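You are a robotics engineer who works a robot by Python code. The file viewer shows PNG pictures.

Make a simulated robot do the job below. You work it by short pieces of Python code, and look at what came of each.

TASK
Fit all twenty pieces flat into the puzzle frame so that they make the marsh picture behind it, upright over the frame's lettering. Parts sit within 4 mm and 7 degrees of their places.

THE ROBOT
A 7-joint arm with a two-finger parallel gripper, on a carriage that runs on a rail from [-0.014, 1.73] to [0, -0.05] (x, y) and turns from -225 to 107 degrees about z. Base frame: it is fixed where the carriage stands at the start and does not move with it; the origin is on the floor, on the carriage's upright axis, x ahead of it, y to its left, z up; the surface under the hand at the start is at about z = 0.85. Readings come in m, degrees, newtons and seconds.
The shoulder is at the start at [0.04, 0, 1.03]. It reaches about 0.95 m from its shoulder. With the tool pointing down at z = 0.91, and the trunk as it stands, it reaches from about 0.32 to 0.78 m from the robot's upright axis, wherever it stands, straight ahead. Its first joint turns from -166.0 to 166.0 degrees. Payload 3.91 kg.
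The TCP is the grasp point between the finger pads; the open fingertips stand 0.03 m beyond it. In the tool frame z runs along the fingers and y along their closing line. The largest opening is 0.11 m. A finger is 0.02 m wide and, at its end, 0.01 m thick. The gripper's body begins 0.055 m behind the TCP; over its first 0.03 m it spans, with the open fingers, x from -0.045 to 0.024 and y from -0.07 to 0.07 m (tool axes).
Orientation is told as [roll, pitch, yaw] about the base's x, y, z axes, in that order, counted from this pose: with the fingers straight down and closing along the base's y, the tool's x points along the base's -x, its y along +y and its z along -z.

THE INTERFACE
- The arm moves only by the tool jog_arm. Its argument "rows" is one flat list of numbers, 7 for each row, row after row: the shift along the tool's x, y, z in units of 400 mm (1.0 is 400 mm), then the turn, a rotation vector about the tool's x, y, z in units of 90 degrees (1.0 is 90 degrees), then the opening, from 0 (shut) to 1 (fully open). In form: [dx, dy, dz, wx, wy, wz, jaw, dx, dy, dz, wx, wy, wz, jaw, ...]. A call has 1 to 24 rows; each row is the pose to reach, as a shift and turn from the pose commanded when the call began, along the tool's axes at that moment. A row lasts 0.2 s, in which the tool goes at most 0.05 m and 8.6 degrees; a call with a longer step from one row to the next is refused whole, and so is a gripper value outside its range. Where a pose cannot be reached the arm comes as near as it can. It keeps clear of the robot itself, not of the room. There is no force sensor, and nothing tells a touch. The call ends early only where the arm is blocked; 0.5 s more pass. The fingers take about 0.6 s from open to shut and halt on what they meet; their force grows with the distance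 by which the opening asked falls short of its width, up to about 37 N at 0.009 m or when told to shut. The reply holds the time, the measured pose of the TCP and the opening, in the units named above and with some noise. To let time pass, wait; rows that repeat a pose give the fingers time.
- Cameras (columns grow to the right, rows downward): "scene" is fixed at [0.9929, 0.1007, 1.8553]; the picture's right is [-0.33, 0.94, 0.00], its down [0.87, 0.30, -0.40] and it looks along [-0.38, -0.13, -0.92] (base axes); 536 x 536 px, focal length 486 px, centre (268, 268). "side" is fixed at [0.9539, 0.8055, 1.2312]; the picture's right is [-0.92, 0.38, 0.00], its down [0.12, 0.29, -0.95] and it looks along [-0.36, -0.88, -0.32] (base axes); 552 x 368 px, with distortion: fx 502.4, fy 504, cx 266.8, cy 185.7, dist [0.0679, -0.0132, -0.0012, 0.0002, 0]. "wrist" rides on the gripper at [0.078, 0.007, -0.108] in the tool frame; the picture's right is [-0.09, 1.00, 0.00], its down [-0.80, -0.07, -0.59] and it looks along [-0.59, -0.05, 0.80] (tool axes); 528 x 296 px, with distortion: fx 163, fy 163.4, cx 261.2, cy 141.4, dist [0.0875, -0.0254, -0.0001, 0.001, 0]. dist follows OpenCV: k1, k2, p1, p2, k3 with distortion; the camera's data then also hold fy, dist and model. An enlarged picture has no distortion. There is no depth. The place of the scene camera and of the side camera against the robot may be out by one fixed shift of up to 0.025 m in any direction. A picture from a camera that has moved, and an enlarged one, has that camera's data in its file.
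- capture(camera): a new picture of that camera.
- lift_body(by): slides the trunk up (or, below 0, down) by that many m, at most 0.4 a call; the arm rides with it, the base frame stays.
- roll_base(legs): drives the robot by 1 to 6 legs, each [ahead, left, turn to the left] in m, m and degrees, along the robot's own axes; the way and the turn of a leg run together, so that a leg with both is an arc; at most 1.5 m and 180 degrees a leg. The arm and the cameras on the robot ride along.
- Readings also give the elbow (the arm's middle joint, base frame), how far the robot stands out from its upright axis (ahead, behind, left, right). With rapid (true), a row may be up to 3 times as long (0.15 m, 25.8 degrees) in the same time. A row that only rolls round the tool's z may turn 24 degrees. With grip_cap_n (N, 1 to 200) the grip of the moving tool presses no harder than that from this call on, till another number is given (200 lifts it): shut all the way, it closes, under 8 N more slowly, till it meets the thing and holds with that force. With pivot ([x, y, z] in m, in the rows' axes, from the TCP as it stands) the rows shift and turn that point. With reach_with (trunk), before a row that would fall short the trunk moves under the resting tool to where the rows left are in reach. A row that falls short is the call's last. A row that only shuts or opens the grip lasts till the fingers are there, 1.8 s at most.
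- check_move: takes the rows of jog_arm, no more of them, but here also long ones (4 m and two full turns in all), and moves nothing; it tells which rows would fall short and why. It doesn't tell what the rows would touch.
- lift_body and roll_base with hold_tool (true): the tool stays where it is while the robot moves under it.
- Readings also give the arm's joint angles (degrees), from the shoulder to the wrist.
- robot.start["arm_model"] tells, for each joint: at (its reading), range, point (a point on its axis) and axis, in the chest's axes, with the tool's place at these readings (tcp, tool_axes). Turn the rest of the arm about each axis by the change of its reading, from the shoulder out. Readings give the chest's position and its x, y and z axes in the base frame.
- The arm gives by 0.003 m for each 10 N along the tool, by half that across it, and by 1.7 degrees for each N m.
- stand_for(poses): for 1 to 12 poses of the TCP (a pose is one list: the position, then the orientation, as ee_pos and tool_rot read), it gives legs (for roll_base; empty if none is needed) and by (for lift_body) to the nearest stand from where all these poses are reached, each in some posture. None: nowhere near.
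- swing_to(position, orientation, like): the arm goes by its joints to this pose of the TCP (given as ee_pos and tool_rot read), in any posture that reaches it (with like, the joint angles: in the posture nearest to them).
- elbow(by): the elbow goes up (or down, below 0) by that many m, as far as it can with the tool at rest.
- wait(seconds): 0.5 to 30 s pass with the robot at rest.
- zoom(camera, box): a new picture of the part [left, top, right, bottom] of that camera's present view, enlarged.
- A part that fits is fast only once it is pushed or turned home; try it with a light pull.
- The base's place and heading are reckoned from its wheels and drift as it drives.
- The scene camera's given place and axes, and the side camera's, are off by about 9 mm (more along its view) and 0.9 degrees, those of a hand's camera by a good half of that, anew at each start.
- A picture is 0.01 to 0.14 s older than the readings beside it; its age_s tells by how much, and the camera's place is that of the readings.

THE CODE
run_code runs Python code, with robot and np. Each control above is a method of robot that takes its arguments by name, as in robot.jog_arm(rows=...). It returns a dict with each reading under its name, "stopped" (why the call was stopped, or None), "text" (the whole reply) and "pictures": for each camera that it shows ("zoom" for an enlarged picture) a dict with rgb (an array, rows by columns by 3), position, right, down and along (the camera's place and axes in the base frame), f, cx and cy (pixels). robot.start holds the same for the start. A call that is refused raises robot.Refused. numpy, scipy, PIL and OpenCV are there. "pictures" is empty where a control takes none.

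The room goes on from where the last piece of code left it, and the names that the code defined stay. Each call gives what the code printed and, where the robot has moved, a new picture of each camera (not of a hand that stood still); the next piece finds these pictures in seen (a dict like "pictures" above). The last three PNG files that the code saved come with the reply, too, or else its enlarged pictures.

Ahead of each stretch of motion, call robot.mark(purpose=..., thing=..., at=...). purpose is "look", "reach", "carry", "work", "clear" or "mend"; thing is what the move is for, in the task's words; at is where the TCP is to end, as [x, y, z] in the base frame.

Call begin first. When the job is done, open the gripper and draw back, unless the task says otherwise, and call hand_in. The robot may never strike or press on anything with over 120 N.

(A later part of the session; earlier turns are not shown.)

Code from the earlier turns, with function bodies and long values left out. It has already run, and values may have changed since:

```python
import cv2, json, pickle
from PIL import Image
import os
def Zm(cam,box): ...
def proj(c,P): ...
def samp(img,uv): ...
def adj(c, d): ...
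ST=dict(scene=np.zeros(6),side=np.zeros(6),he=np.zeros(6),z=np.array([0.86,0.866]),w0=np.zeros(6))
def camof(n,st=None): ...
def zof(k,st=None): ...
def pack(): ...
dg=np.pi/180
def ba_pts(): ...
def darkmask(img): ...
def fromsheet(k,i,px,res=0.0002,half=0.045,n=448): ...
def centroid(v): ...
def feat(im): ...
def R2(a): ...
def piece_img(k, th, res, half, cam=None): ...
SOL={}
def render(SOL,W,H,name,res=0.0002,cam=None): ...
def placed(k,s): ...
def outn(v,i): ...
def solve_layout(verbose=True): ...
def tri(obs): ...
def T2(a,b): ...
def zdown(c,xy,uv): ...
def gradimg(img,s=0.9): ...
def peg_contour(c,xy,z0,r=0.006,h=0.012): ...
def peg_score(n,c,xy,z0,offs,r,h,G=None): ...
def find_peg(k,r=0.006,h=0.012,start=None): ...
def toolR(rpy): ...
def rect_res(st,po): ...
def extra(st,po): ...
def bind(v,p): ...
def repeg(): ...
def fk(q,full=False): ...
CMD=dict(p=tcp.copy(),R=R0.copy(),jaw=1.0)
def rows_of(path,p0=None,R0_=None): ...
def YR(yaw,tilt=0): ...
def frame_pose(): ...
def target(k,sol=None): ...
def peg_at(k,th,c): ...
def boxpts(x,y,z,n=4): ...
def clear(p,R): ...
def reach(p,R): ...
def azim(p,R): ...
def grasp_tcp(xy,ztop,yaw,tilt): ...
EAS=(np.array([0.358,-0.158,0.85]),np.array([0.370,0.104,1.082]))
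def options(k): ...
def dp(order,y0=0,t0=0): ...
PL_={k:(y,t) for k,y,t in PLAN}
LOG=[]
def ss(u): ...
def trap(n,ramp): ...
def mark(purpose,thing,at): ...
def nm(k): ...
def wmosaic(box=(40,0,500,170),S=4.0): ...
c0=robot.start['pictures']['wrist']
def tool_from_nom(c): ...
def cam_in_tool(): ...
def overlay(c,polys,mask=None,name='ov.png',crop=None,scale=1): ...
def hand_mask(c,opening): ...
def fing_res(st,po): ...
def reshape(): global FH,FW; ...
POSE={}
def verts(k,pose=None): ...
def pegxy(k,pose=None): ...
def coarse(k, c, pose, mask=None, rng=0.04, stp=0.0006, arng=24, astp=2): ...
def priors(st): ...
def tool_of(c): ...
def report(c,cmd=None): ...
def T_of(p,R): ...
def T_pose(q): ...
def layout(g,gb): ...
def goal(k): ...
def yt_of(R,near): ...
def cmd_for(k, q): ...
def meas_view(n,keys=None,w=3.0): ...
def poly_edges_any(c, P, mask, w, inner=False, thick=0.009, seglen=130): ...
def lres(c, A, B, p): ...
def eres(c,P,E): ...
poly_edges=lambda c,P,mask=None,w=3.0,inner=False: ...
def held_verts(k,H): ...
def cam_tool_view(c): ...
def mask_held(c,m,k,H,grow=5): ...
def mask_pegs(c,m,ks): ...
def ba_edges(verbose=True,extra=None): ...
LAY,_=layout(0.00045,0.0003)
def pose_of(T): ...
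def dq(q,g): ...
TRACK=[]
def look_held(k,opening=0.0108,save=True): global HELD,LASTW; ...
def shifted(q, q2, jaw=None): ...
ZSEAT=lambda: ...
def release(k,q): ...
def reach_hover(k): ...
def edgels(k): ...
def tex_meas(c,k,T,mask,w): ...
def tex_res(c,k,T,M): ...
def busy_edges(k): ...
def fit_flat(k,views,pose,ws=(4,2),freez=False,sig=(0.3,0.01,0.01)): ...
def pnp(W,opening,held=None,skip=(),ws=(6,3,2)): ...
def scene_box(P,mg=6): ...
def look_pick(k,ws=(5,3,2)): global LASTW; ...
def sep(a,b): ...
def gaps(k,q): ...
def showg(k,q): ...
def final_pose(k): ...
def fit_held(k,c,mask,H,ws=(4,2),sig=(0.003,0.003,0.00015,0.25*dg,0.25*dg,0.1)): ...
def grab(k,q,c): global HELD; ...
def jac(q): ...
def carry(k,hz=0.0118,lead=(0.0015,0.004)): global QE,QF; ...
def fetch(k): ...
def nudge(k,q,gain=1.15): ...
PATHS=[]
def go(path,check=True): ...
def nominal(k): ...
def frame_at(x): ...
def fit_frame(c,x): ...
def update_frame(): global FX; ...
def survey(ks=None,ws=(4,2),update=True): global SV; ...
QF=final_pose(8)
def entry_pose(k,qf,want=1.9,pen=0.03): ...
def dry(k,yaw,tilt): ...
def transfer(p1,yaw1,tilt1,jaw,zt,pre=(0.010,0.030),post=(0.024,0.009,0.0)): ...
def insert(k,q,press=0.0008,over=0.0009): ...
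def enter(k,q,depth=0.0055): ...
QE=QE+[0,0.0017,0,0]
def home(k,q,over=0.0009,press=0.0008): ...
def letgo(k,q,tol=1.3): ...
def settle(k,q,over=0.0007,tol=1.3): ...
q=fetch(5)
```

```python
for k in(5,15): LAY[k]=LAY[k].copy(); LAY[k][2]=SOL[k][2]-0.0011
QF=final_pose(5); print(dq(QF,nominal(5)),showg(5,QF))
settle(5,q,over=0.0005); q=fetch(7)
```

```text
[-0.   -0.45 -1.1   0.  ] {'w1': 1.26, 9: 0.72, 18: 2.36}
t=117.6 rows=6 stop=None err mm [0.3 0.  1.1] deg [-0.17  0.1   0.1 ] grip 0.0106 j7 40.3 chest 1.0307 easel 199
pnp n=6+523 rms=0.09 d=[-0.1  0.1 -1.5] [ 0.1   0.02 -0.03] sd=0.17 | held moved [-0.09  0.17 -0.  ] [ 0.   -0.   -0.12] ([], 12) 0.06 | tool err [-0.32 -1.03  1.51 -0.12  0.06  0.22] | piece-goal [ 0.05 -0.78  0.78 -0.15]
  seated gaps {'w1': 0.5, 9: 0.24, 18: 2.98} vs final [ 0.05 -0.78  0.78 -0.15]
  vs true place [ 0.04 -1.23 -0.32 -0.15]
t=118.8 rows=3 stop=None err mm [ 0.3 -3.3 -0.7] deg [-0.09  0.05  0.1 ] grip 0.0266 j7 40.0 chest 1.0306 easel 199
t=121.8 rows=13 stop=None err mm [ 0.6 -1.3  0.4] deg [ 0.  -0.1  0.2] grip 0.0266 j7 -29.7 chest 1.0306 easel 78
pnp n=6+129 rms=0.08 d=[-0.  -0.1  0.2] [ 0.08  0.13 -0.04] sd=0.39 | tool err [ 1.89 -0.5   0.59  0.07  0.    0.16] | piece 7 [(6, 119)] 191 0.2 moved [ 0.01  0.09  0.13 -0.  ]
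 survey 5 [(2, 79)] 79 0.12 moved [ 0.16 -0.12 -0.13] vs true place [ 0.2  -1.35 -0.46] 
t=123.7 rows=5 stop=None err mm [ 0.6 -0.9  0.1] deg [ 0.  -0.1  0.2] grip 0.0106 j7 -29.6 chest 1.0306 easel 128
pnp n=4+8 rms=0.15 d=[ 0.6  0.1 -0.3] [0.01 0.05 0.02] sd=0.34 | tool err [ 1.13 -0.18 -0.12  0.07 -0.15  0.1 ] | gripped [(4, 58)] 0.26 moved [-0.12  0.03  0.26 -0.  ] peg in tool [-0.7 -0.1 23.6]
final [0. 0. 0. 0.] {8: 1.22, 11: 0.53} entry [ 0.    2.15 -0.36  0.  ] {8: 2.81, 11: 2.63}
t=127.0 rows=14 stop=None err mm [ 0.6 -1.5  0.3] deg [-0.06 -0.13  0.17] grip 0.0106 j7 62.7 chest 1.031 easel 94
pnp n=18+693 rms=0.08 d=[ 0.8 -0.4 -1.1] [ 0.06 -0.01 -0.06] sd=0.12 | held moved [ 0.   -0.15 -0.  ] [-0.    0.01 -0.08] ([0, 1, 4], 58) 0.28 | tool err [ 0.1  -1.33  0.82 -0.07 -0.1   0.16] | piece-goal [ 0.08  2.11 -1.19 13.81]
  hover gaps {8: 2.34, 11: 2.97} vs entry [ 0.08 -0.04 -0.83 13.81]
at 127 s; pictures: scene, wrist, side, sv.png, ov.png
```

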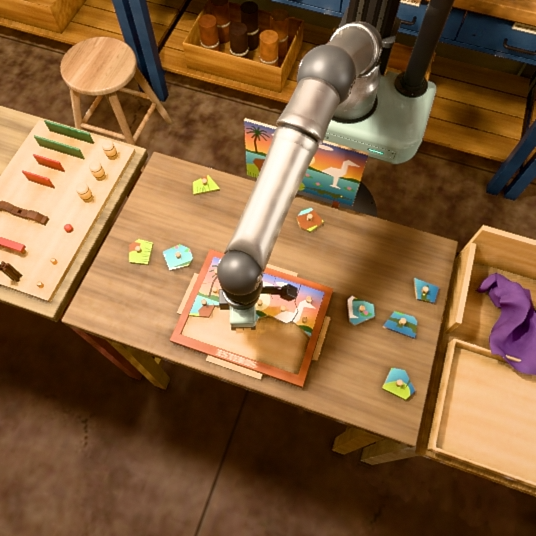

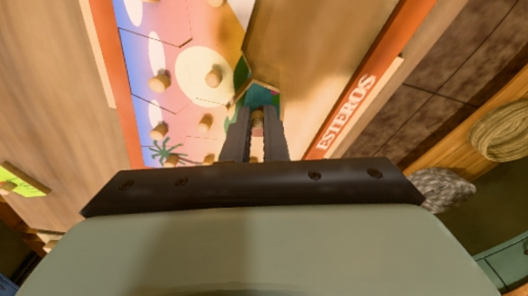

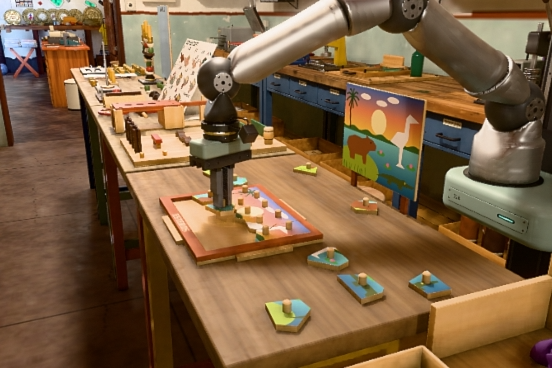

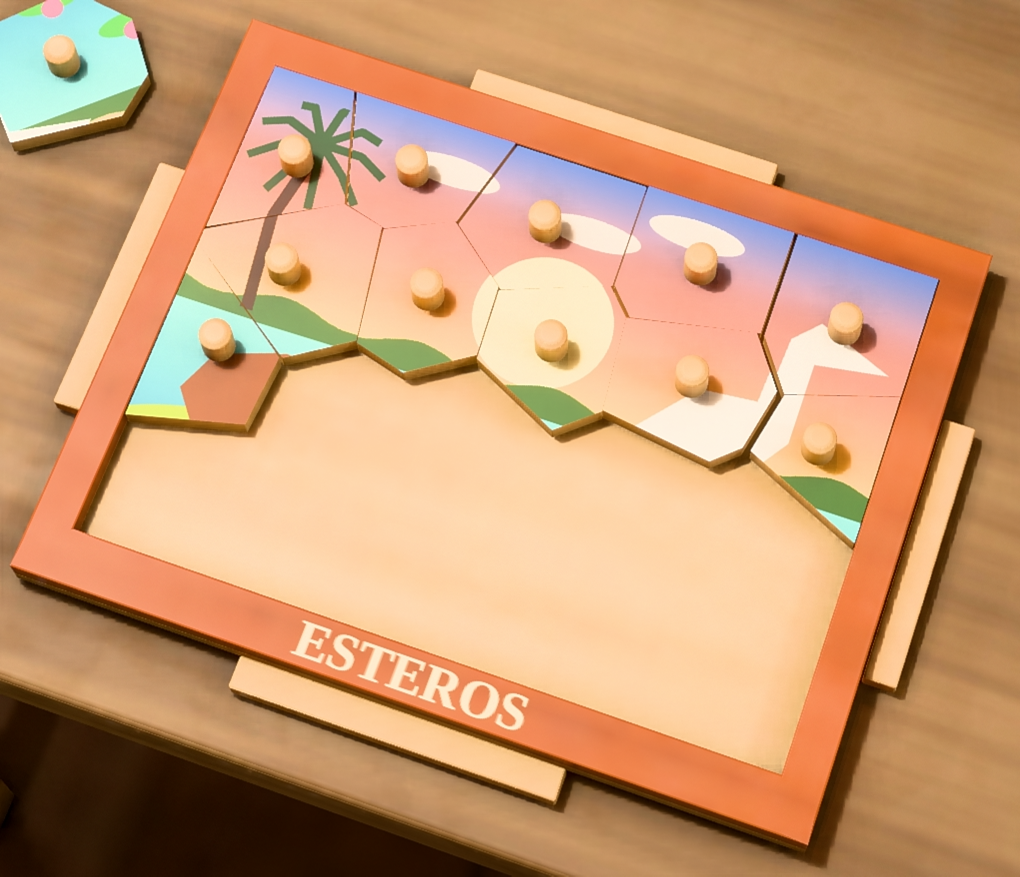

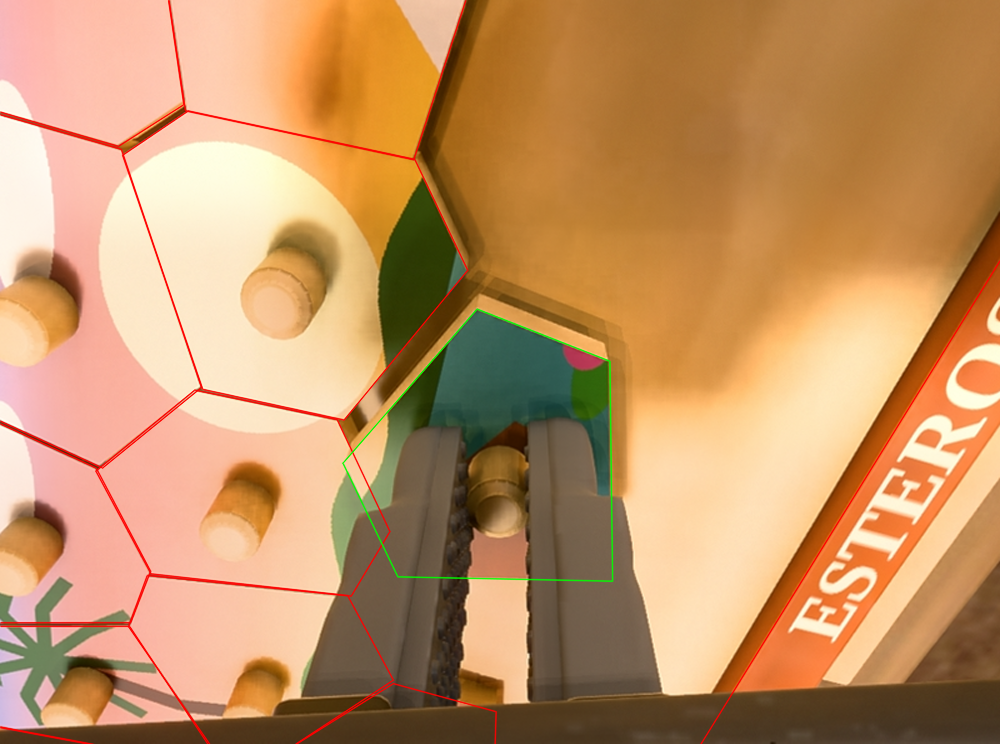

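```python
settle(7,q,over=0.0005); q=fetch(14)
```

```text
t=128.2 rows=5 stop=None err mm [0.5 0.1 1.9] deg [-0.06 -0.13  0.25] grip 0.0106 j7 62.8 chest 1.031 easel 251
pnp n=8+567 rms=0.17 d=[ 0.5 -0.6  1. ] [ 0.28 -0.47 -0.21] sd=0.18 | held moved [-0.01  0.   -0.  ] [-0.    0.   -0.05] ([0, 1], 58) 0.28 | tool err [ 0.13 -0.77  0.82  0.08  0.38  0.15] | piece-goal [-0.06 -0.74  0.61 -0.56]
  seated gaps {8: 0.93, 11: -0.42} vs final [-0.06 -0.74  0.61 -0.56]
  vs true place [-0.06 -1.69 -0.34 -0.56]
t=129.5 rows=3 stop=None err mm [-0.8 -0.4  2. ] deg [-0.06 -0.13 -0.35] grip 0.0266 j7 63.3 chest 1.031 easel 251
t=131.6 rows=8 stop=None err mm [-0.4 -1.3 -0.2] deg [ 0.08 -0.06  0.1 ] grip 0.0266 j7 12.6 chest 1.031 easel 150
pnp n=10+722 rms=0.13 d=[ 0.7 -0.5 -0.3] [ 0.05 -0.03  0.03] sd=0.21 | tool err [-0.07  0.03  0.23  0.02 -0.28  0.09] | piece 14 [(6, 101)] 222 0.14 moved [ 0.06 -0.03  0.2  -0.  ]
 survey 6 [(0, 103)] 113 0.03 moved [ 0.31 -0.19 -0.08] vs true place [ 0.47  0.24 -0.48] 
 survey 11 [(1, 111)] 120 0.04 moved [-0.03 -0.42  0.1 ] vs true place [ 0.4  -0.94 -1.05] 
 survey 7 [(3, 180)] 191 0.07 moved [ 0.16 -0.22  0.35] vs true place [ 0.14 -1.85  0.1 ] 
t=133.2 rows=5 stop=None err mm [-0.3 -1.5 -0.1] deg [ 0.08 -0.06  0.1 ] grip 0.0107 j7 12.4 chest 1.031 easel 150
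pnp n=12+619 rms=0.13 d=[-0.7  0.5  0.5] [ 0.05 -0.04  0.03] sd=0.17 | tool err [-0.32 -0.86  0.07  0.06 -0.24  0.07] | gripped [(4, 111)] 0.18 moved [-0.16 -0.31 -0.91  0.  ] peg in tool [ 0.1 -0.1 24. ]
final [0.03 0.06 0.85 0.  ] {11: 1.22, 18: 0.77, 7: 0.24} entry [0.   2.19 2.21 0.  ] {11: 4.32, 18: 2.67, 7: 2.62}
t=138.1 rows=22 stop=None err mm [ 2.8 -1.1  0.9] deg [ 0.08  0.12 -0.25] grip 0.0107 j7 -87.0 chest 1.0312 easel 146
pnp n=20+664 rms=0.15 d=[0.2 0.4 0.1] [ 0.02 -0.03 -0.03] sd=0.11 | held moved [-0.03 -0.04 -0.  ] [ 0.   -0.01  0.07] ([0, 1, 3, 5], 115) 0.15 | tool err [ 1.    0.47  1.29  0.18  0.09 -0.23] | piece-goal [-0.12  2.97  4.29 14.29]
  hover gaps {11: 5.65, 18: 3.18, 7: 3.88} vs entry [-0.16  0.72  1.23 14.29]
at 138 s; pictures: scene, wrist, side, sv.png, ov.png
```

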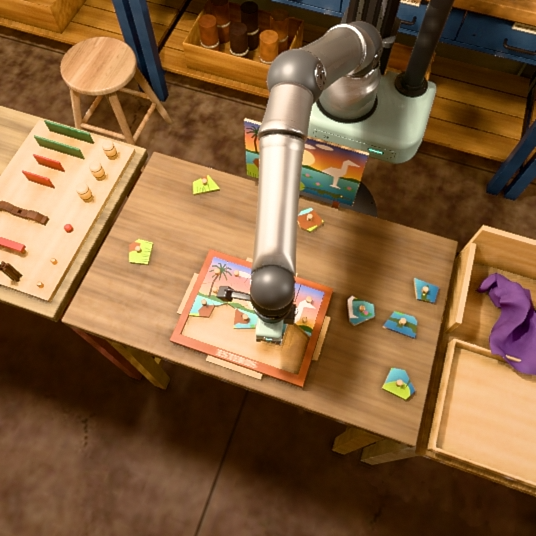

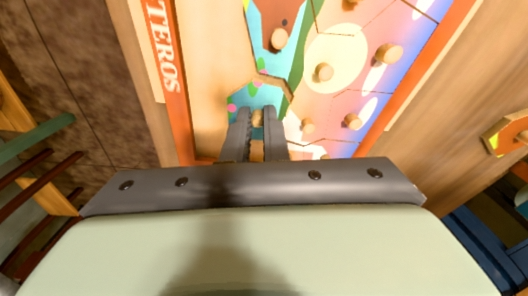

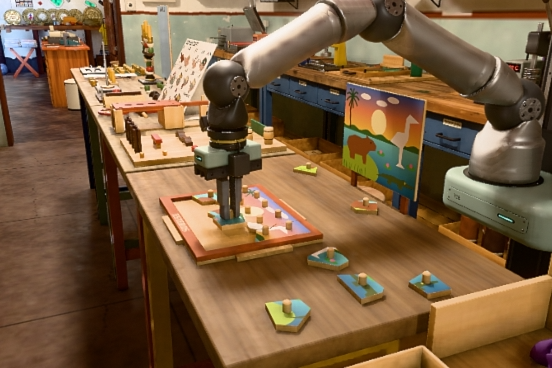

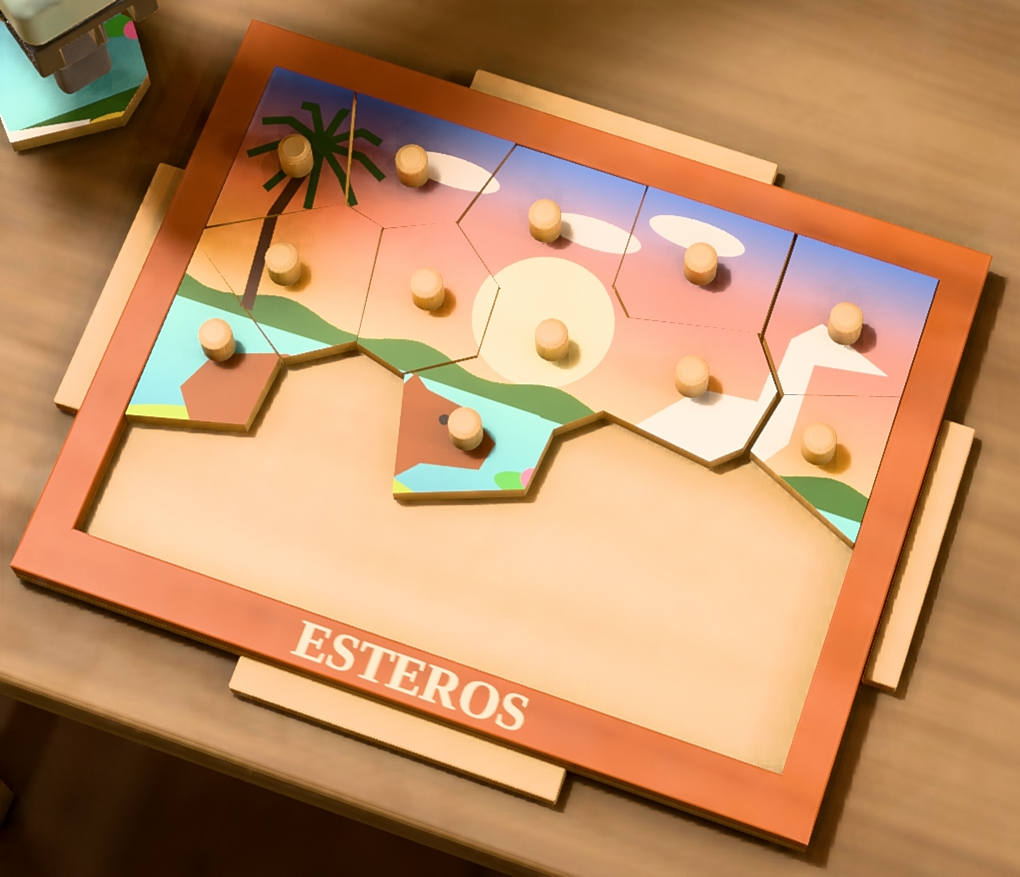

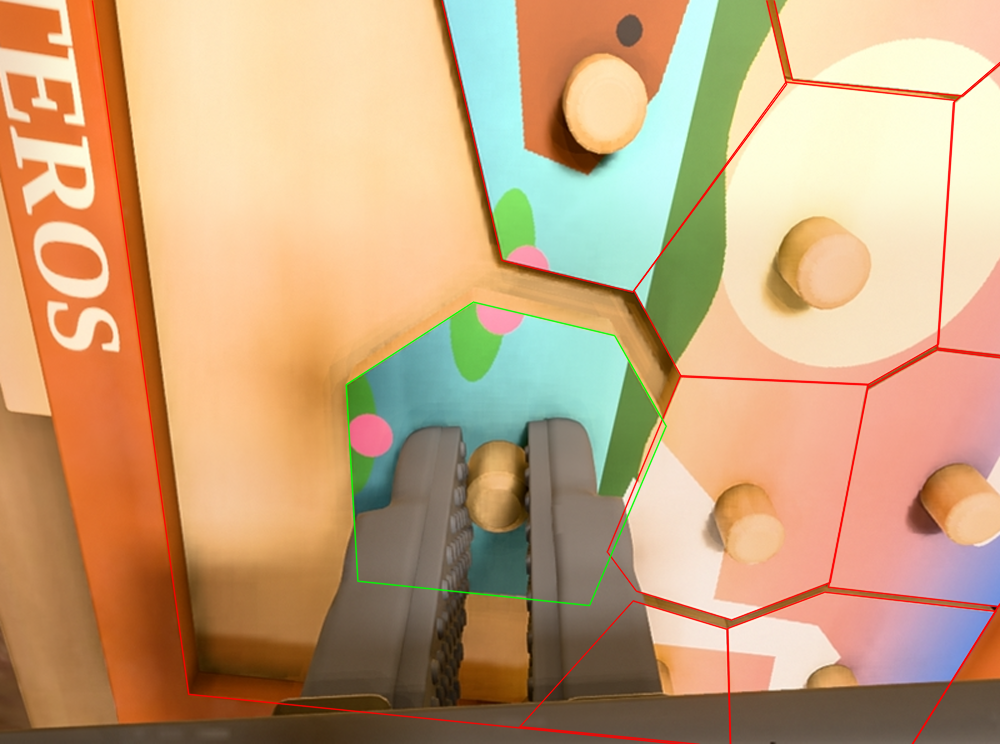

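```python
QF=goal(14)+[0,-0.0002,0,0]; print(dq(QF,nominal(14)),showg(14,QF))
settle(14,q,over=0.0004); q=fetch(4)
```

```text
[-0.   -1.17 -1.57  0.  ] {11: 0.46, 18: 0.6, 7: -0.63}
t=139.3 rows=5 stop=None err mm [ 1.5 -0.3  0.9] deg [0.   0.   0.13] grip 0.0107 j7 -87.3 chest 1.0313 easel 255
pnp n=14+589 rms=0.18 d=[ 2.1  1.1 -0.5] [-0.02 -0.05 -0.1 ] sd=0.12 | held moved [-0.03 -0.02  0.  ] [-0.   -0.   -0.01] ([0, 5], 115) 0.1 | tool err [-0.2   0.96  1.47  0.21  0.03  0.16] | piece-goal [ 0.37 -1.43  0.42 -0.22]
  seated gaps {11: -0.12, 18: -0.66, 7: -0.34} vs final [ 0.37 -1.23  0.42 -0.22]
  vs true place [ 0.37 -2.4  -1.15 -0.22]
t=140.5 rows=3 stop=None err mm [0.1 0.5 0.5] deg [0.   0.   0.13] grip 0.0265 j7 -87.7 chest 1.0312 easel 255
t=142.9 rows=10 stop=None err mm [-0.2 -1.  -0.1] deg [ 0.02 -0.22 -0.12] grip 0.0265 j7 -136.4 chest 1.0312 easel 14
pnp none | tool err [-0.03 -0.23  0.9   0.07 -0.1  -0.18] | piece 4 [(7, 73)] 103 0.19 moved [ 0.04  0.86  0.28 -0.  ]
 survey 14 [(1, 222)] 222 0.02 moved [-0.03  0.08 -0.22] vs true place [ 0.3  -2.34 -1.47] 
t=144.8 rows=5 stop=None err mm [ 1.  -0.4 -1.1] deg [ 0.06 -0.13 -0.22] grip 0.0103 j7 -134.7 chest 1.0311 easel 14
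pnp none | tool err [-0.61  0.78 -0.3   0.09 -0.01 -0.24] | gripped [(5, 43)] 0.29 moved [-0.18 -0.1   0.72 -0.  ] peg in tool [ 0.4  0.2 25.3]
final [0. 0. 0. 0.] {8: 1.6, 17: 0.78, 2: 0.45, 7: 1.43} entry [0.   7.84 1.28 0.  ] {8: 8.88, 17: 8.08, 2: 2.32, 7: 2.32}
t=148.2 rows=14 stop=None err mm [ 0.6 -1.2  0.7] deg [ 0.13 -0.04  0.04] grip 0.0103 j7 -119.5 chest 1.0312 easel 14
pnp n=15+716 rms=0.08 d=[-0.   0.4  1.1] [0.13 0.04 0.05] sd=0.14 | held moved [-0.03  0.1  -0.01] [-0.    0.01  0.09] ([2, 3, 4, 5], 42) 0.29 | tool err [ 0.07 -0.5   0.03  0.09  0.13  0.14] | piece-goal [ 0.24  7.6   1.63 13.03]
  hover gaps {8: 8.55, 17: 8.1, 2: 2.66, 7: 2.0} vs entry [ 0.24 -0.24  0.35 13.03]
at 148 s; pictures: scene, wrist, side, sv.png, ov.png
```

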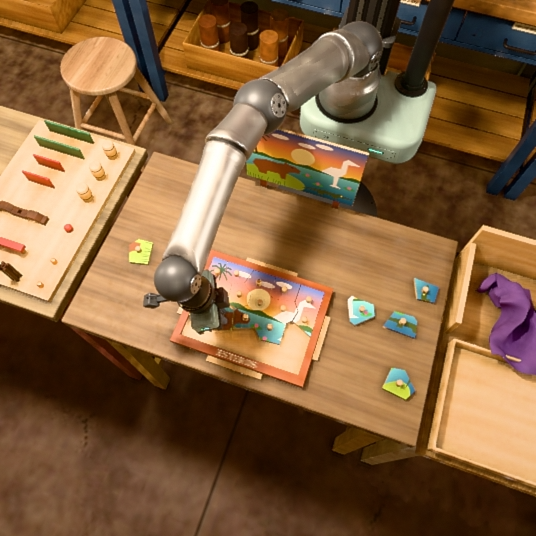

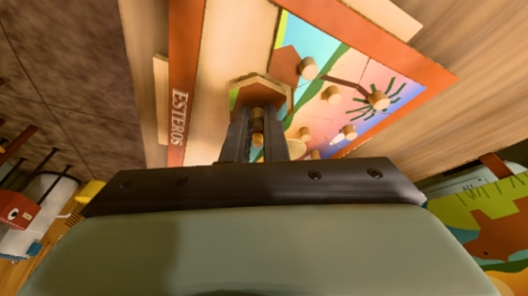

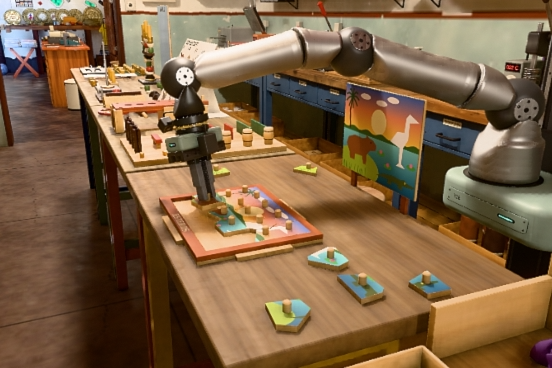

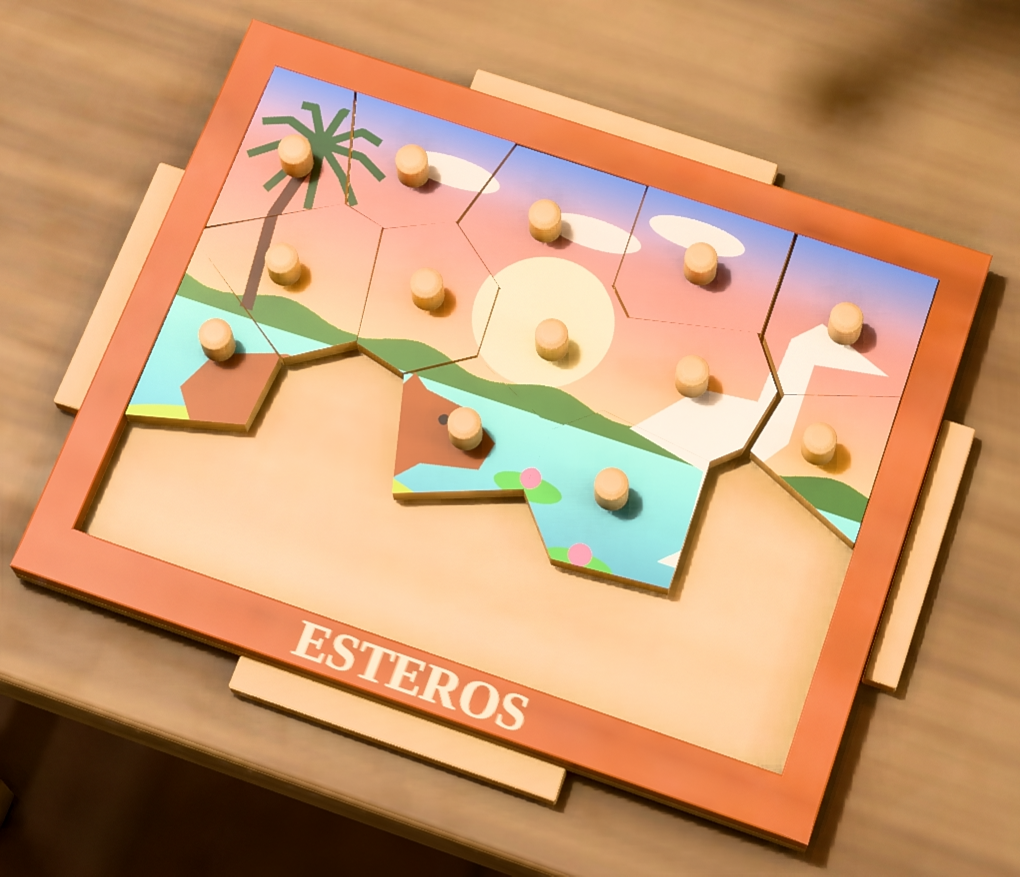

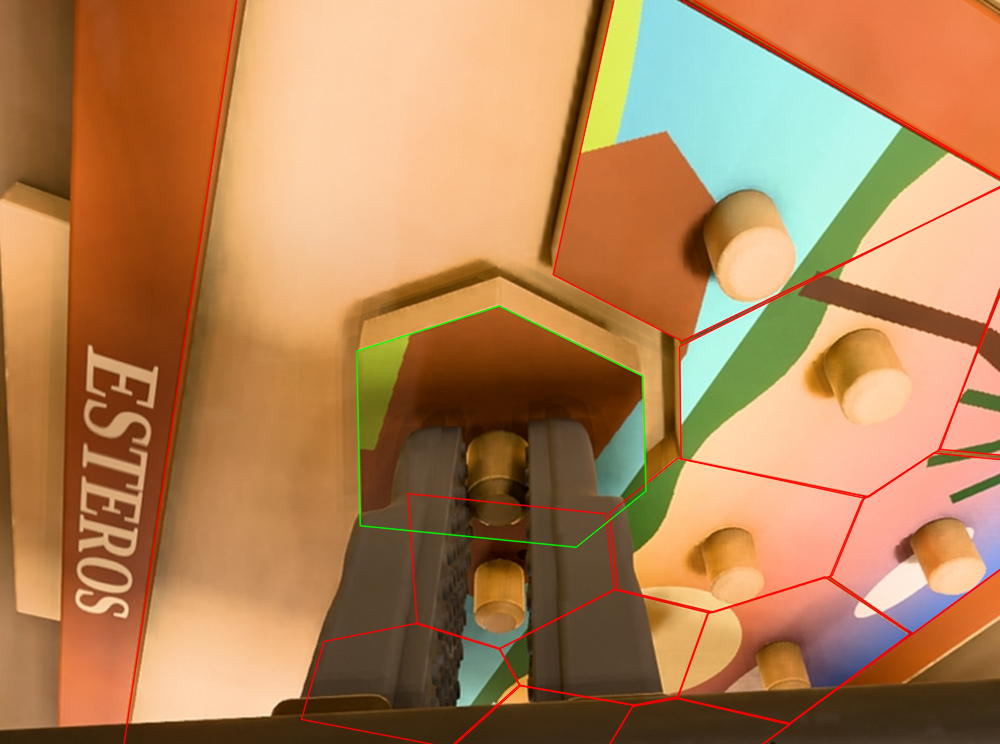

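```python
print('elbow',LOG[-1][1]['elbow'],reach(CMD['p'],CMD['R']))
QF=QF+[0,-0.0004,0.0003,0]; print(dq(QF,nominal(4)),showg(4,QF))
settle(4,q,over=0.0005); q=fetch(15)
```

```text
elbow [0.3845, -0.1166, 1.1465] 0.7193379221243275
[ 0.   -1.3  -0.04  0.  ] {8: 1.14, 17: 0.6, 2: 0.72, 7: 1.03}
t=149.9 rows=7 stop=None err mm [ 1.4 -1.   0.5] deg [ 0.09  0.05 -0.2 ] grip 0.0103 j7 -118.5 chest 1.0312 easel 273
pnp n=14+638 rms=0.08 d=[-0.1  1.8  0.2] [0.04 0.   0.02] sd=0.12 | held moved [-0.03 -0.13 -0.  ] [-0.01  0.    0.12] ([2, 3], 43) 0.23 | tool err [ 0.36  0.26  1.15  0.09  0.08 -0.13] | piece-goal [-0.15 -0.67  0.83  0.33]
  seated gaps {8: 0.72, 17: 0.64, 2: 1.2, 7: 0.39} vs final [-0.15 -0.27  0.53  0.33]
  vs true place [-0.15 -1.56  0.5   0.33]
t=151.2 rows=3 stop=None err mm [-0.4 -1.3  0.5] deg [ 0.09  0.05 -0.2 ] grip 0.0266 j7 -118.4 chest 1.0311 easel 273
t=153.7 rows=10 stop=None err mm [ 2.  -0.7 -0.8] deg [0.04 0.14 0.  ] grip 0.0266 j7 -81.7 chest 1.0309 easel 166
pnp n=8+115 rms=0.10 d=[ 0.8  1.  -0. ] [-0.03 -0.03 -0.07] sd=0.34 | tool err [ 1.56 -0.1  -0.48  0.26  0.19  0.08] | piece 15 [(5, 166)] 192 0.1 moved [-0.04  0.03 -0.15 -0.  ]
 survey 4 [(1, 103)] 103 0.02 moved [-0.07  0.03  0.17] vs true place [-0.23 -1.54  0.66] 
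t=155.6 rows=5 stop=None err mm [ 1.4 -2.3 -1. ] deg [0.09 0.05 0.1 ] grip 0.011 j7 -81.0 chest 1.0309 easel 164
pnp n=7+97 rms=0.07 d=[ 1.5  0.1 -2.4] [-0.06 -0.01  0.01] sd=0.44 | tool err [ 0.13 -2.19  0.25  0.25  0.15  0.18] | gripped [(5, 116)] 0.14 moved [ 0.17 -1.93 -1.54  0.  ] peg in tool [-0.6  0.2 24.5]
final [0. 0. 0. 0.] {'w1': 1.28, 18: 2.01, 5: 1.48, 14: 1.24} entry [0.   0.31 0.02 0.  ] {'w1': 1.26, 18: 2.25, 5: 1.76, 14: 1.25}
t=158.0 rows=10 stop=None err mm [ 0.9 -0.7 -0.9] deg [-0.02  0.1   0.14] grip 0.011 j7 -80.6 chest 1.0309 easel 164
pnp n=21+530 rms=0.12 d=[ 1.  -0.1 -0.2] [ 0.02 -0.01 -0.08] sd=0.15 | held moved [-0.03  0.02  0.  ] [-0.    0.01  0.05] ([0, 2, 3, 4], 116) 0.14 | tool err [ 0.54 -0.07 -0.71 -0.01  0.16  0.17] | piece-goal [ 0.22  0.53  0.67 12.29]
  hover gaps {'w1': 0.56, 18: 2.86, 5: 1.8, 14: 1.92} vs entry [ 0.22  0.22  0.65 12.29]
at 158 s; pictures: scene, wrist, side, sv.png, ov.png
```

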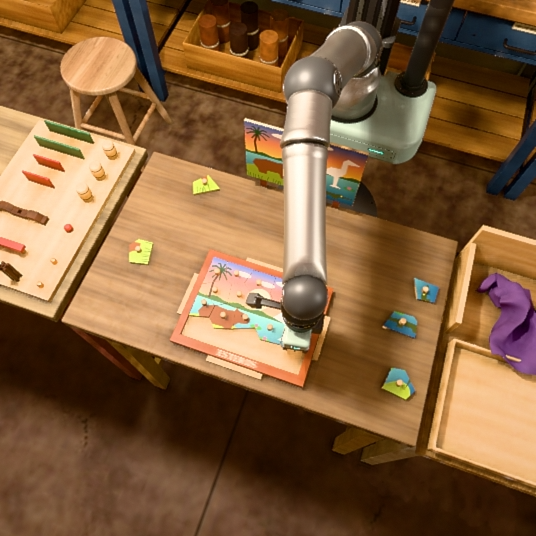

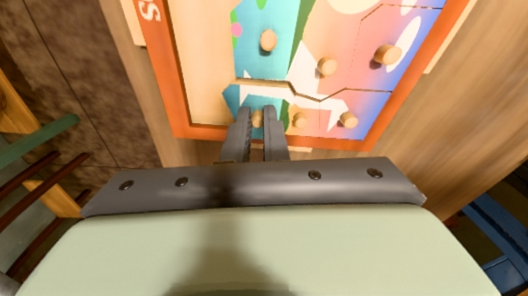

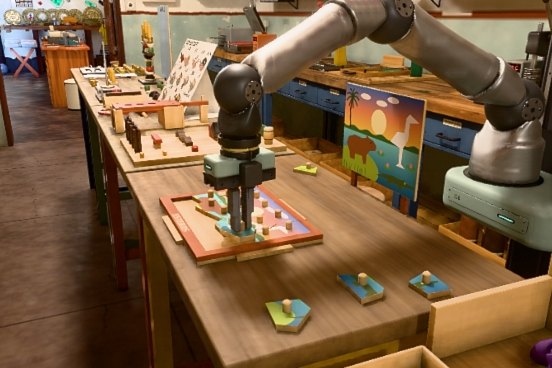

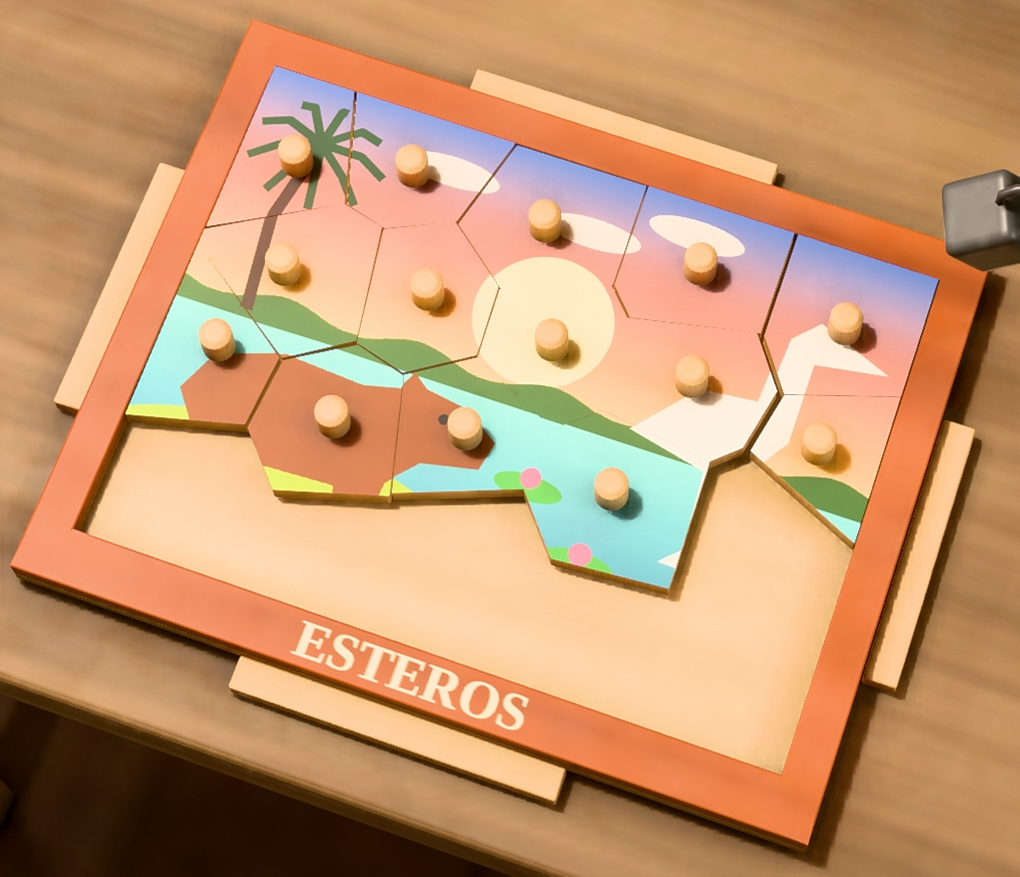

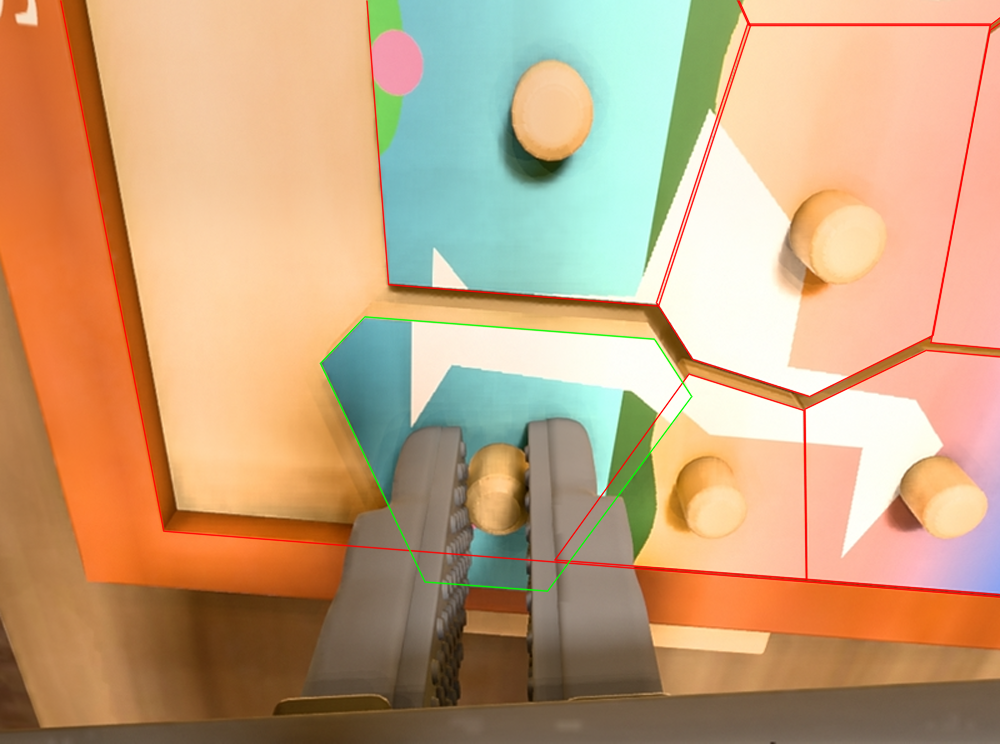

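```python
def arm_clear(rd):
    p,R,pts=fk(rd['joint angles'],True); pts=pts+rd['chest position']; out=[]
    for a,b in((1,3),(3,5)):
        Q=pts[a]+(pts[b]-pts[a])*np.linspace(0,1,60)[:,None]; out.append(np.linalg.norm(np.maximum(np.maximum(EAS[0]-Q,Q-EAS[1]),0),axis=1).min())
    return np.round(out,3),np.round(pts[3],3)
for cm,rd,_ in LOG:
    c_,e_=arm_clear(rd)
    if c_.min()<0.135: print(rd['time_s'],rd['joint angles'],rd['elbow'],c_,e_,round(reach(cm['p'],cm['R']),3))
fs=sorted(f for f in os.listdir('pics') if 'side' in f); print(fs[-4:])
im=Image.open('pics/'+fs[-2]).crop((250,0,500,160)).resize((1250,800),Image.BICUBIC); im.save('b.png')
z=adj(Zm('side',[335,75,440,215]),ST['side']); c0=camof('side')
def plane_view(c):
    Y,Z=np.meshgrid(np.arange(-0.17,0.115,0.0004),np.arange(1.09,0.88,-0.0004)); return samp(c['rgb'],proj(c,np.stack([np.full_like(Y,0.369),Y,Z],-1)))
A_,B_=plane_view(z).mean(2),plane_view(c0).mean(2); print('easel shift px (0.4 mm)',cv2.phaseCorrelate(A_[40:-40,60:-60].astype(np.float64),B_[40:-40,60:-60].astype(np.float64)))
```

```text
2.3 [5.2, 24.4, 7.6, 111.7, -4.7, 44.4, 5.2] [0.2287, -0.014, 1.3597] [0.249 0.124] [ 0.231 -0.012  1.36 ] 0.479
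4.7 [1.5, 26.6, 7.6, 115.2, -5.5, 38.3, 9.7] [0.2428, 0.0011, 1.3535] [0.241 0.098] [ 0.244 -0.     1.353] 0.461
34.5 [-20.8, 25.4, -33.9, 118.8, 9.7, 54.1, 149.0] [0.2263, 0.0481, 1.3626] [0.251 0.093] [0.226 0.048 1.359] 0.442
36.4 [-19.7, 28.4, -32.7, 119.2, 11.7, 51.1, 147.7] [0.2411, 0.0507, 1.3483] [0.24  0.082] [0.243 0.051 1.349] 0.439
44.9 [13.7, 29.5, -8.1, 104.9, 5.4, 46.0, 45.5] [0.2519, -0.0571, 1.3443] [0.234 0.121] [ 0.252 -0.057  1.342] 0.51
47.4 [13.7, 31.6, -7.9, 105.9, 5.8, 42.9, 45.4] [0.2644, -0.0616, 1.3355] [0.225 0.108] [ 0.263 -0.06   1.334] 0.505
55.2 [25.3, 63.5, 7.2, 40.4, -4.6, 66.8, -11.0] [0.3644, -0.1483, 1.1673] [0.075 0.082] [ 0.365 -0.148  1.166] 0.719
56.9 [25.3, 64.5, 7.1, 42.3, -4.6, 63.9, -11.0] [0.3676, -0.1495, 1.1622] [0.069 0.075] [ 0.367 -0.149  1.159] 0.716
61.5 [31.3, 56.4, 35.6, 64.4, -22.0, 72.6, -118.8] [0.3344, -0.1526, 1.2127] [0.123 0.117] [ 0.337 -0.154  1.214] 0.667
63.5 [31.6, 57.0, 35.3, 65.2, -22.2, 71.4, -119.5] [0.3338, -0.1571, 1.2092] [0.12  0.112] [ 0.338 -0.157  1.211] 0.663
64.7 [31.8, 55.0, 35.8, 64.6, -21.5, 73.8, -119.7] [0.3326, -0.153, 1.2212] [0.131 0.125] [ 0.332 -0.154  1.222] 0.667
66.9 [60.7, 28.8, 42.0, 116.6, -16.5, 50.5, -129.3] [0.1625, -0.1688, 1.3491] [0.277 0.08 ] [ 0.165 -0.169  1.349] 0.454
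68.8 [59.4, 31.5, 40.3, 117.1, -18.8, 47.7, -128.6] [0.1742, -0.1807, 1.3409] [0.27  0.068] [ 0.176 -0.18   1.339] 0.451
78.8 [-9.1, 26.8, 3.9, 109.5, -2.9, 43.9, 24.8] [0.2409, 0.0332, 1.3538] [0.241 0.12 ] [0.243 0.035 1.352] 0.489
80.4 [-9.3, 29.2, 3.7, 109.8, -3.1, 41.1, 25.0] [0.2521, 0.0365, 1.3438] [0.232 0.11 ] [0.256 0.038 1.343] 0.486
87.7 [20.0, 25.6, 13.5, 112.4, -8.5, 42.9, -36.4] [0.229, -0.0587, 1.3575] [0.249 0.114] [ 0.229 -0.06   1.357] 0.475
89.5 [19.8, 28.1, 12.8, 113.1, -9.3, 39.8, -36.0] [0.2424, -0.0638, 1.3464] [0.241 0.101] [ 0.242 -0.064  1.348] 0.471
101.9 [-13.0, 60.6, 7.6, 46.2, -6.9, 73.6, 18.6] [0.3817, 0.0838, 1.1845] [0.084 0.102] [0.379 0.083 1.184] 0.71
103.7 [-13.1, 61.6, 7.4, 47.8, -6.9, 71.0, 18.9] [0.3807, 0.0858, 1.1767] [0.079 0.096] [0.382 0.084 1.178] 0.706
111.5 [-12.7, 18.9, 12.8, 123.5, -6.8, 38.2, 25.3] [0.1922, 0.0438, 1.379] [0.27 0.08] [0.192 0.043 1.378] 0.42
113.3 [-13.3, 21.8, 12.1, 123.6, -7.9, 35.3, 26.0] [0.209, 0.0507, 1.368] [0.261 0.07 ] [0.209 0.048 1.369] 0.418
127.0 [0.0, 51.4, -6.1, 64.6, 5.3, 64.1, 62.7] [0.3592, -0.0043, 1.2351] [0.131 0.144] [ 0.359 -0.005  1.239] 0.666
128.2 [-0.2, 51.8, -6.1, 66.2, 5.4, 62.2, 62.8] [0.3652, -0.0022, 1.2372] [0.129 0.14 ] [ 0.361 -0.004  1.236] 0.661
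138.1 [12.8, 55.4, 29.9, 62.8, -26.1, 68.0, -87.0] [0.3656, -0.0543, 1.22] [0.115 0.131] [ 0.367 -0.055  1.22 ] 0.669
139.3 [13.5, 55.6, 29.6, 65.0, -26.4, 65.8, -87.3] [0.3691, -0.0572, 1.2192] [0.114 0.128] [ 0.367 -0.059  1.219] 0.664
140.5 [13.6, 53.7, 30.1, 64.3, -25.7, 68.1, -87.7] [0.3619, -0.0586, 1.2279] [0.124 0.139] [ 0.361 -0.058  1.23 ] 0.667
142.9 [44.7, 31.6, 54.2, 120.4, -22.8, 55.2, -136.4] [0.2171, -0.131, 1.3404] [0.252 0.089] [ 0.216 -0.132  1.343] 0.435
144.8 [42.7, 34.2, 51.8, 121.1, -25.4, 52.4, -134.7] [0.2295, -0.1338, 1.3322] [0.241 0.075] [ 0.231 -0.136  1.332] 0.431
148.2 [22.1, 67.5, 36.3, 40.4, -21.4, 85.8, -119.5] [0.3845, -0.1166, 1.1465] [0.054 0.068] [ 0.384 -0.116  1.148] 0.719
149.9 [23.8, 66.2, 36.2, 45.9, -21.2, 82.1, -118.5] [0.377, -0.1221, 1.1563] [0.063 0.075] [ 0.378 -0.125  1.157] 0.71
151.2 [23.5, 64.7, 36.4, 44.6, -20.6, 84.6, -118.4] [0.3787, -0.1224, 1.1666] [0.071 0.084] [ 0.376 -0.122  1.166] 0.713
158.0 [7.2, 55.5, 28.2, 62.0, -24.8, 68.1, -80.6] [0.3747, -0.0233, 1.2199] [0.112 0.131] [ 0.372 -0.024  1.219] 0.672
['895_side.json', '895_side.png', '960_side.json', '960_side.png']
Traceback (most recent call last):
  File "code48", line 11, in <module>
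    im=Image.open('pics/'+fs[-2]).crop((250,0,500,160)).resize((1250,800),Image.BICUBIC); im.save('b.png')
       ~~~~~~~~~~^^^^^^^^^^^^^^^^
PIL.UnidentifiedImageError: cannot identify image file 'pics/960_side.json'
at 158 s; pictures: none, as the robot has not moved
```

```python
im=Image.open('pics/895_side.png').crop((250,0,500,160)).resize((1250,800),Image.BICUBIC); im.save('b.png'); print(open('pics/895_side.json').read()[:300])
z=adj(Zm('side',[335,75,440,215]),ST['side']); c0=camof('side')
def plane_view(c):
    Y,Z=np.meshgrid(np.arange(-0.17,0.115,0.0004),np.arange(1.09,0.88,-0.0004)); return samp(c['rgb'],proj(c,np.stack([np.full_like(Y,0.369),Y,Z],-1)))
def easel_check():
    z=adj(Zm('side',[335,75,440,215]),ST['side']); A_,B_=plane_view(z).mean(2),plane_view(camof('side')).mean(2)
    return cv2.phaseCorrelate(A_[40:-40,60:-60].astype(np.float64),B_[40:-40,60:-60].astype(np.float64))
print('easel shift px (0.4 mm)',easel_check())
print(PATHS[-7][5]['text'] if len(PATHS)>7 else '')
```

```text
{"position": [0.9539, 0.8055, 1.2312], "right": [-0.9235, 0.3836, 0.0], "down": [0.1223, 0.2944, -0.9478], "along": [-0.3636, -0.8753, -0.3188], "f": 502.4, "cx": 266.8, "cy": 185.7, "fy": 504.0, "dist": [0.0679, -0.0132, -0.0012, 0.0002, 0], "model": "radial", "age_s": 0.084}
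easel shift px (0.4 mm) ((-0.024598656882403702, -0.09678450048002674), 1.0387826520387935)
time_s: 144.8
ee_pos: [0.4215, 0.0151, 0.8911]
tool_rot: [-0.1, -13.9, 159.8]
grip_width: 0.0103
joint angles: [42.7, 34.2, 51.8, 121.1, -25.4, 52.4, -134.7]
elbow: [0.2295, -0.1338, 1.3322]
joints allow a turn about the tool's z of: [360.0, -70.0]
trunk travel left (down, up): [-0.475, 0.115]
robot x, y, heading: [-0.0007, -0.0024, -0.1]
stands out: [0.543, 0.209, 1.941, 0.261]
chest position: [-0.0001, 0.0, 1.0311]
chest axes: [[1.0, 0.0, 0.0], [0.0, 1.0, 0.0], [0.0, 0.0, 1.0]]
at 158 s; pictures: b.png
```

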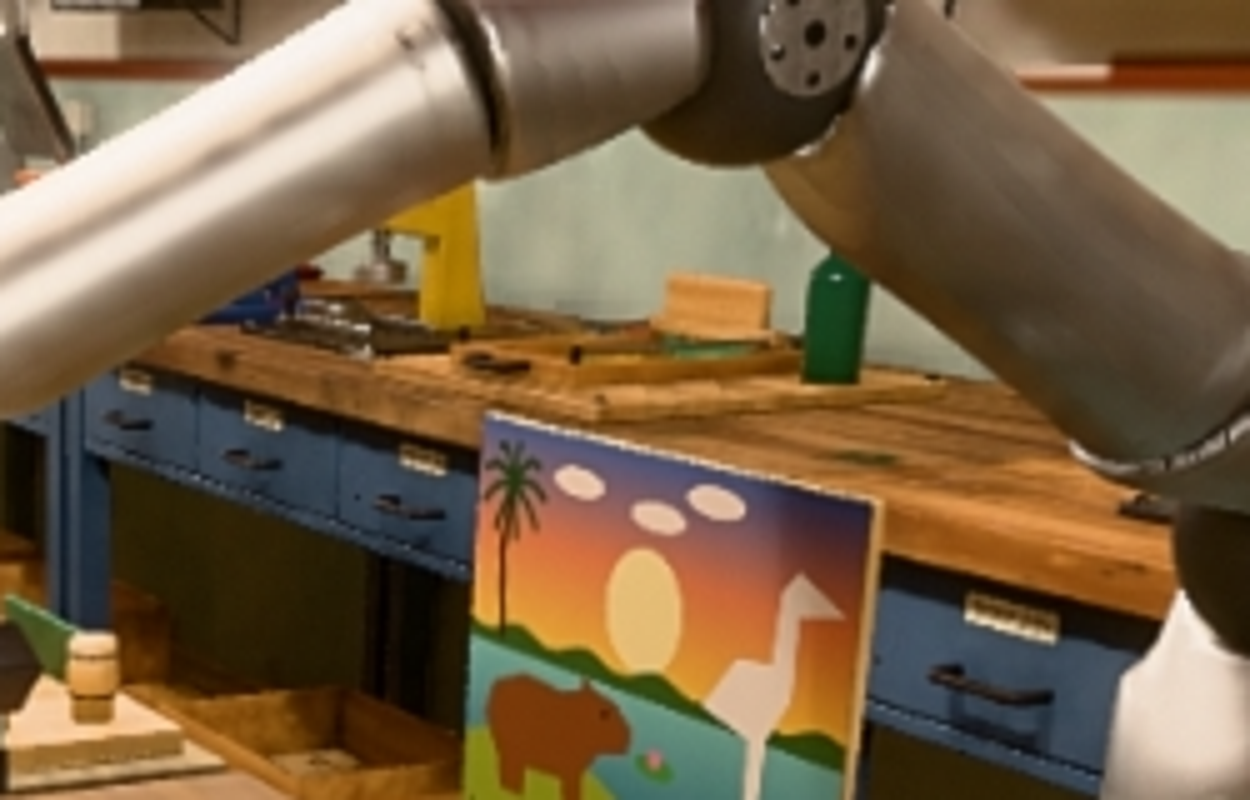

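```python
PL_.update({13:(105,-10),1:(30,-10),19:(25,-10),16:(-5,-10),12:(70,-10)})
for k in(13,1,19,16,12):
    y,t=PL_[k]; g,R=grasp_tcp(pegxy(k),POSE[k][3],y,t); qg=goal(k); turn=((qg[0]-POSE[k][0]+np.pi)%(2*np.pi)-np.pi)/dg
    g2,Rb=grasp_tcp(pegxy(k,qg),qg[3],y+turn,t); print(k,dry(k,y,t),round(reach(g+[0,0,.04],R),3),round(reach(g2+[0,0,.04],Rb),3),round(clear(g,R),3))
QE=QE+[0,0.0012,0,0]; QF=QF+[0,-0.0008,0,0]; print(showg(15,QE),dq(QF,nominal(15)))
q=enter(15,q)
```

```text
13 (17, 237) 0.705 0.688 0.253
1 (16, 28) 0.442 0.683 0.03
19 (14, 238) 0.713 0.677 0.272
16 (13, 177) 0.593 0.679 0.2
12 (16, 111) 0.535 0.682 0.115
{'w1': 1.27, 18: 3.13, 5: 2.85, 14: 1.22} [-0.   -1.82 -1.11  0.  ]
t=159.1 rows=3 stop=None err mm [-0.2 -0.3 -0.9] deg [-0.03  0.2  -0.24] grip 0.011 j7 -80.1 chest 1.0309 easel 259
pnp n=21+528 rms=0.09 d=[1.2 0.5 0.2] [ 0.05 -0.07  0.06] sd=0.15 | held moved [ 0.01 -0.01  0.  ] [-0.    0.01  0.03] ([0, 2, 3, 4], 116) 0.14 | tool err [-0.04  0.63 -0.24  0.03  0.18 -0.1 ] | piece-goal [-0.24  0.96  0.8   5.83]
  entry gaps {'w1': 0.45, 18: 3.25, 5: 1.93, 14: 1.93} vs entry [-0.24 -0.55  0.78  5.83]
at 159 s; pictures: scene, wrist, side, ov.png
```

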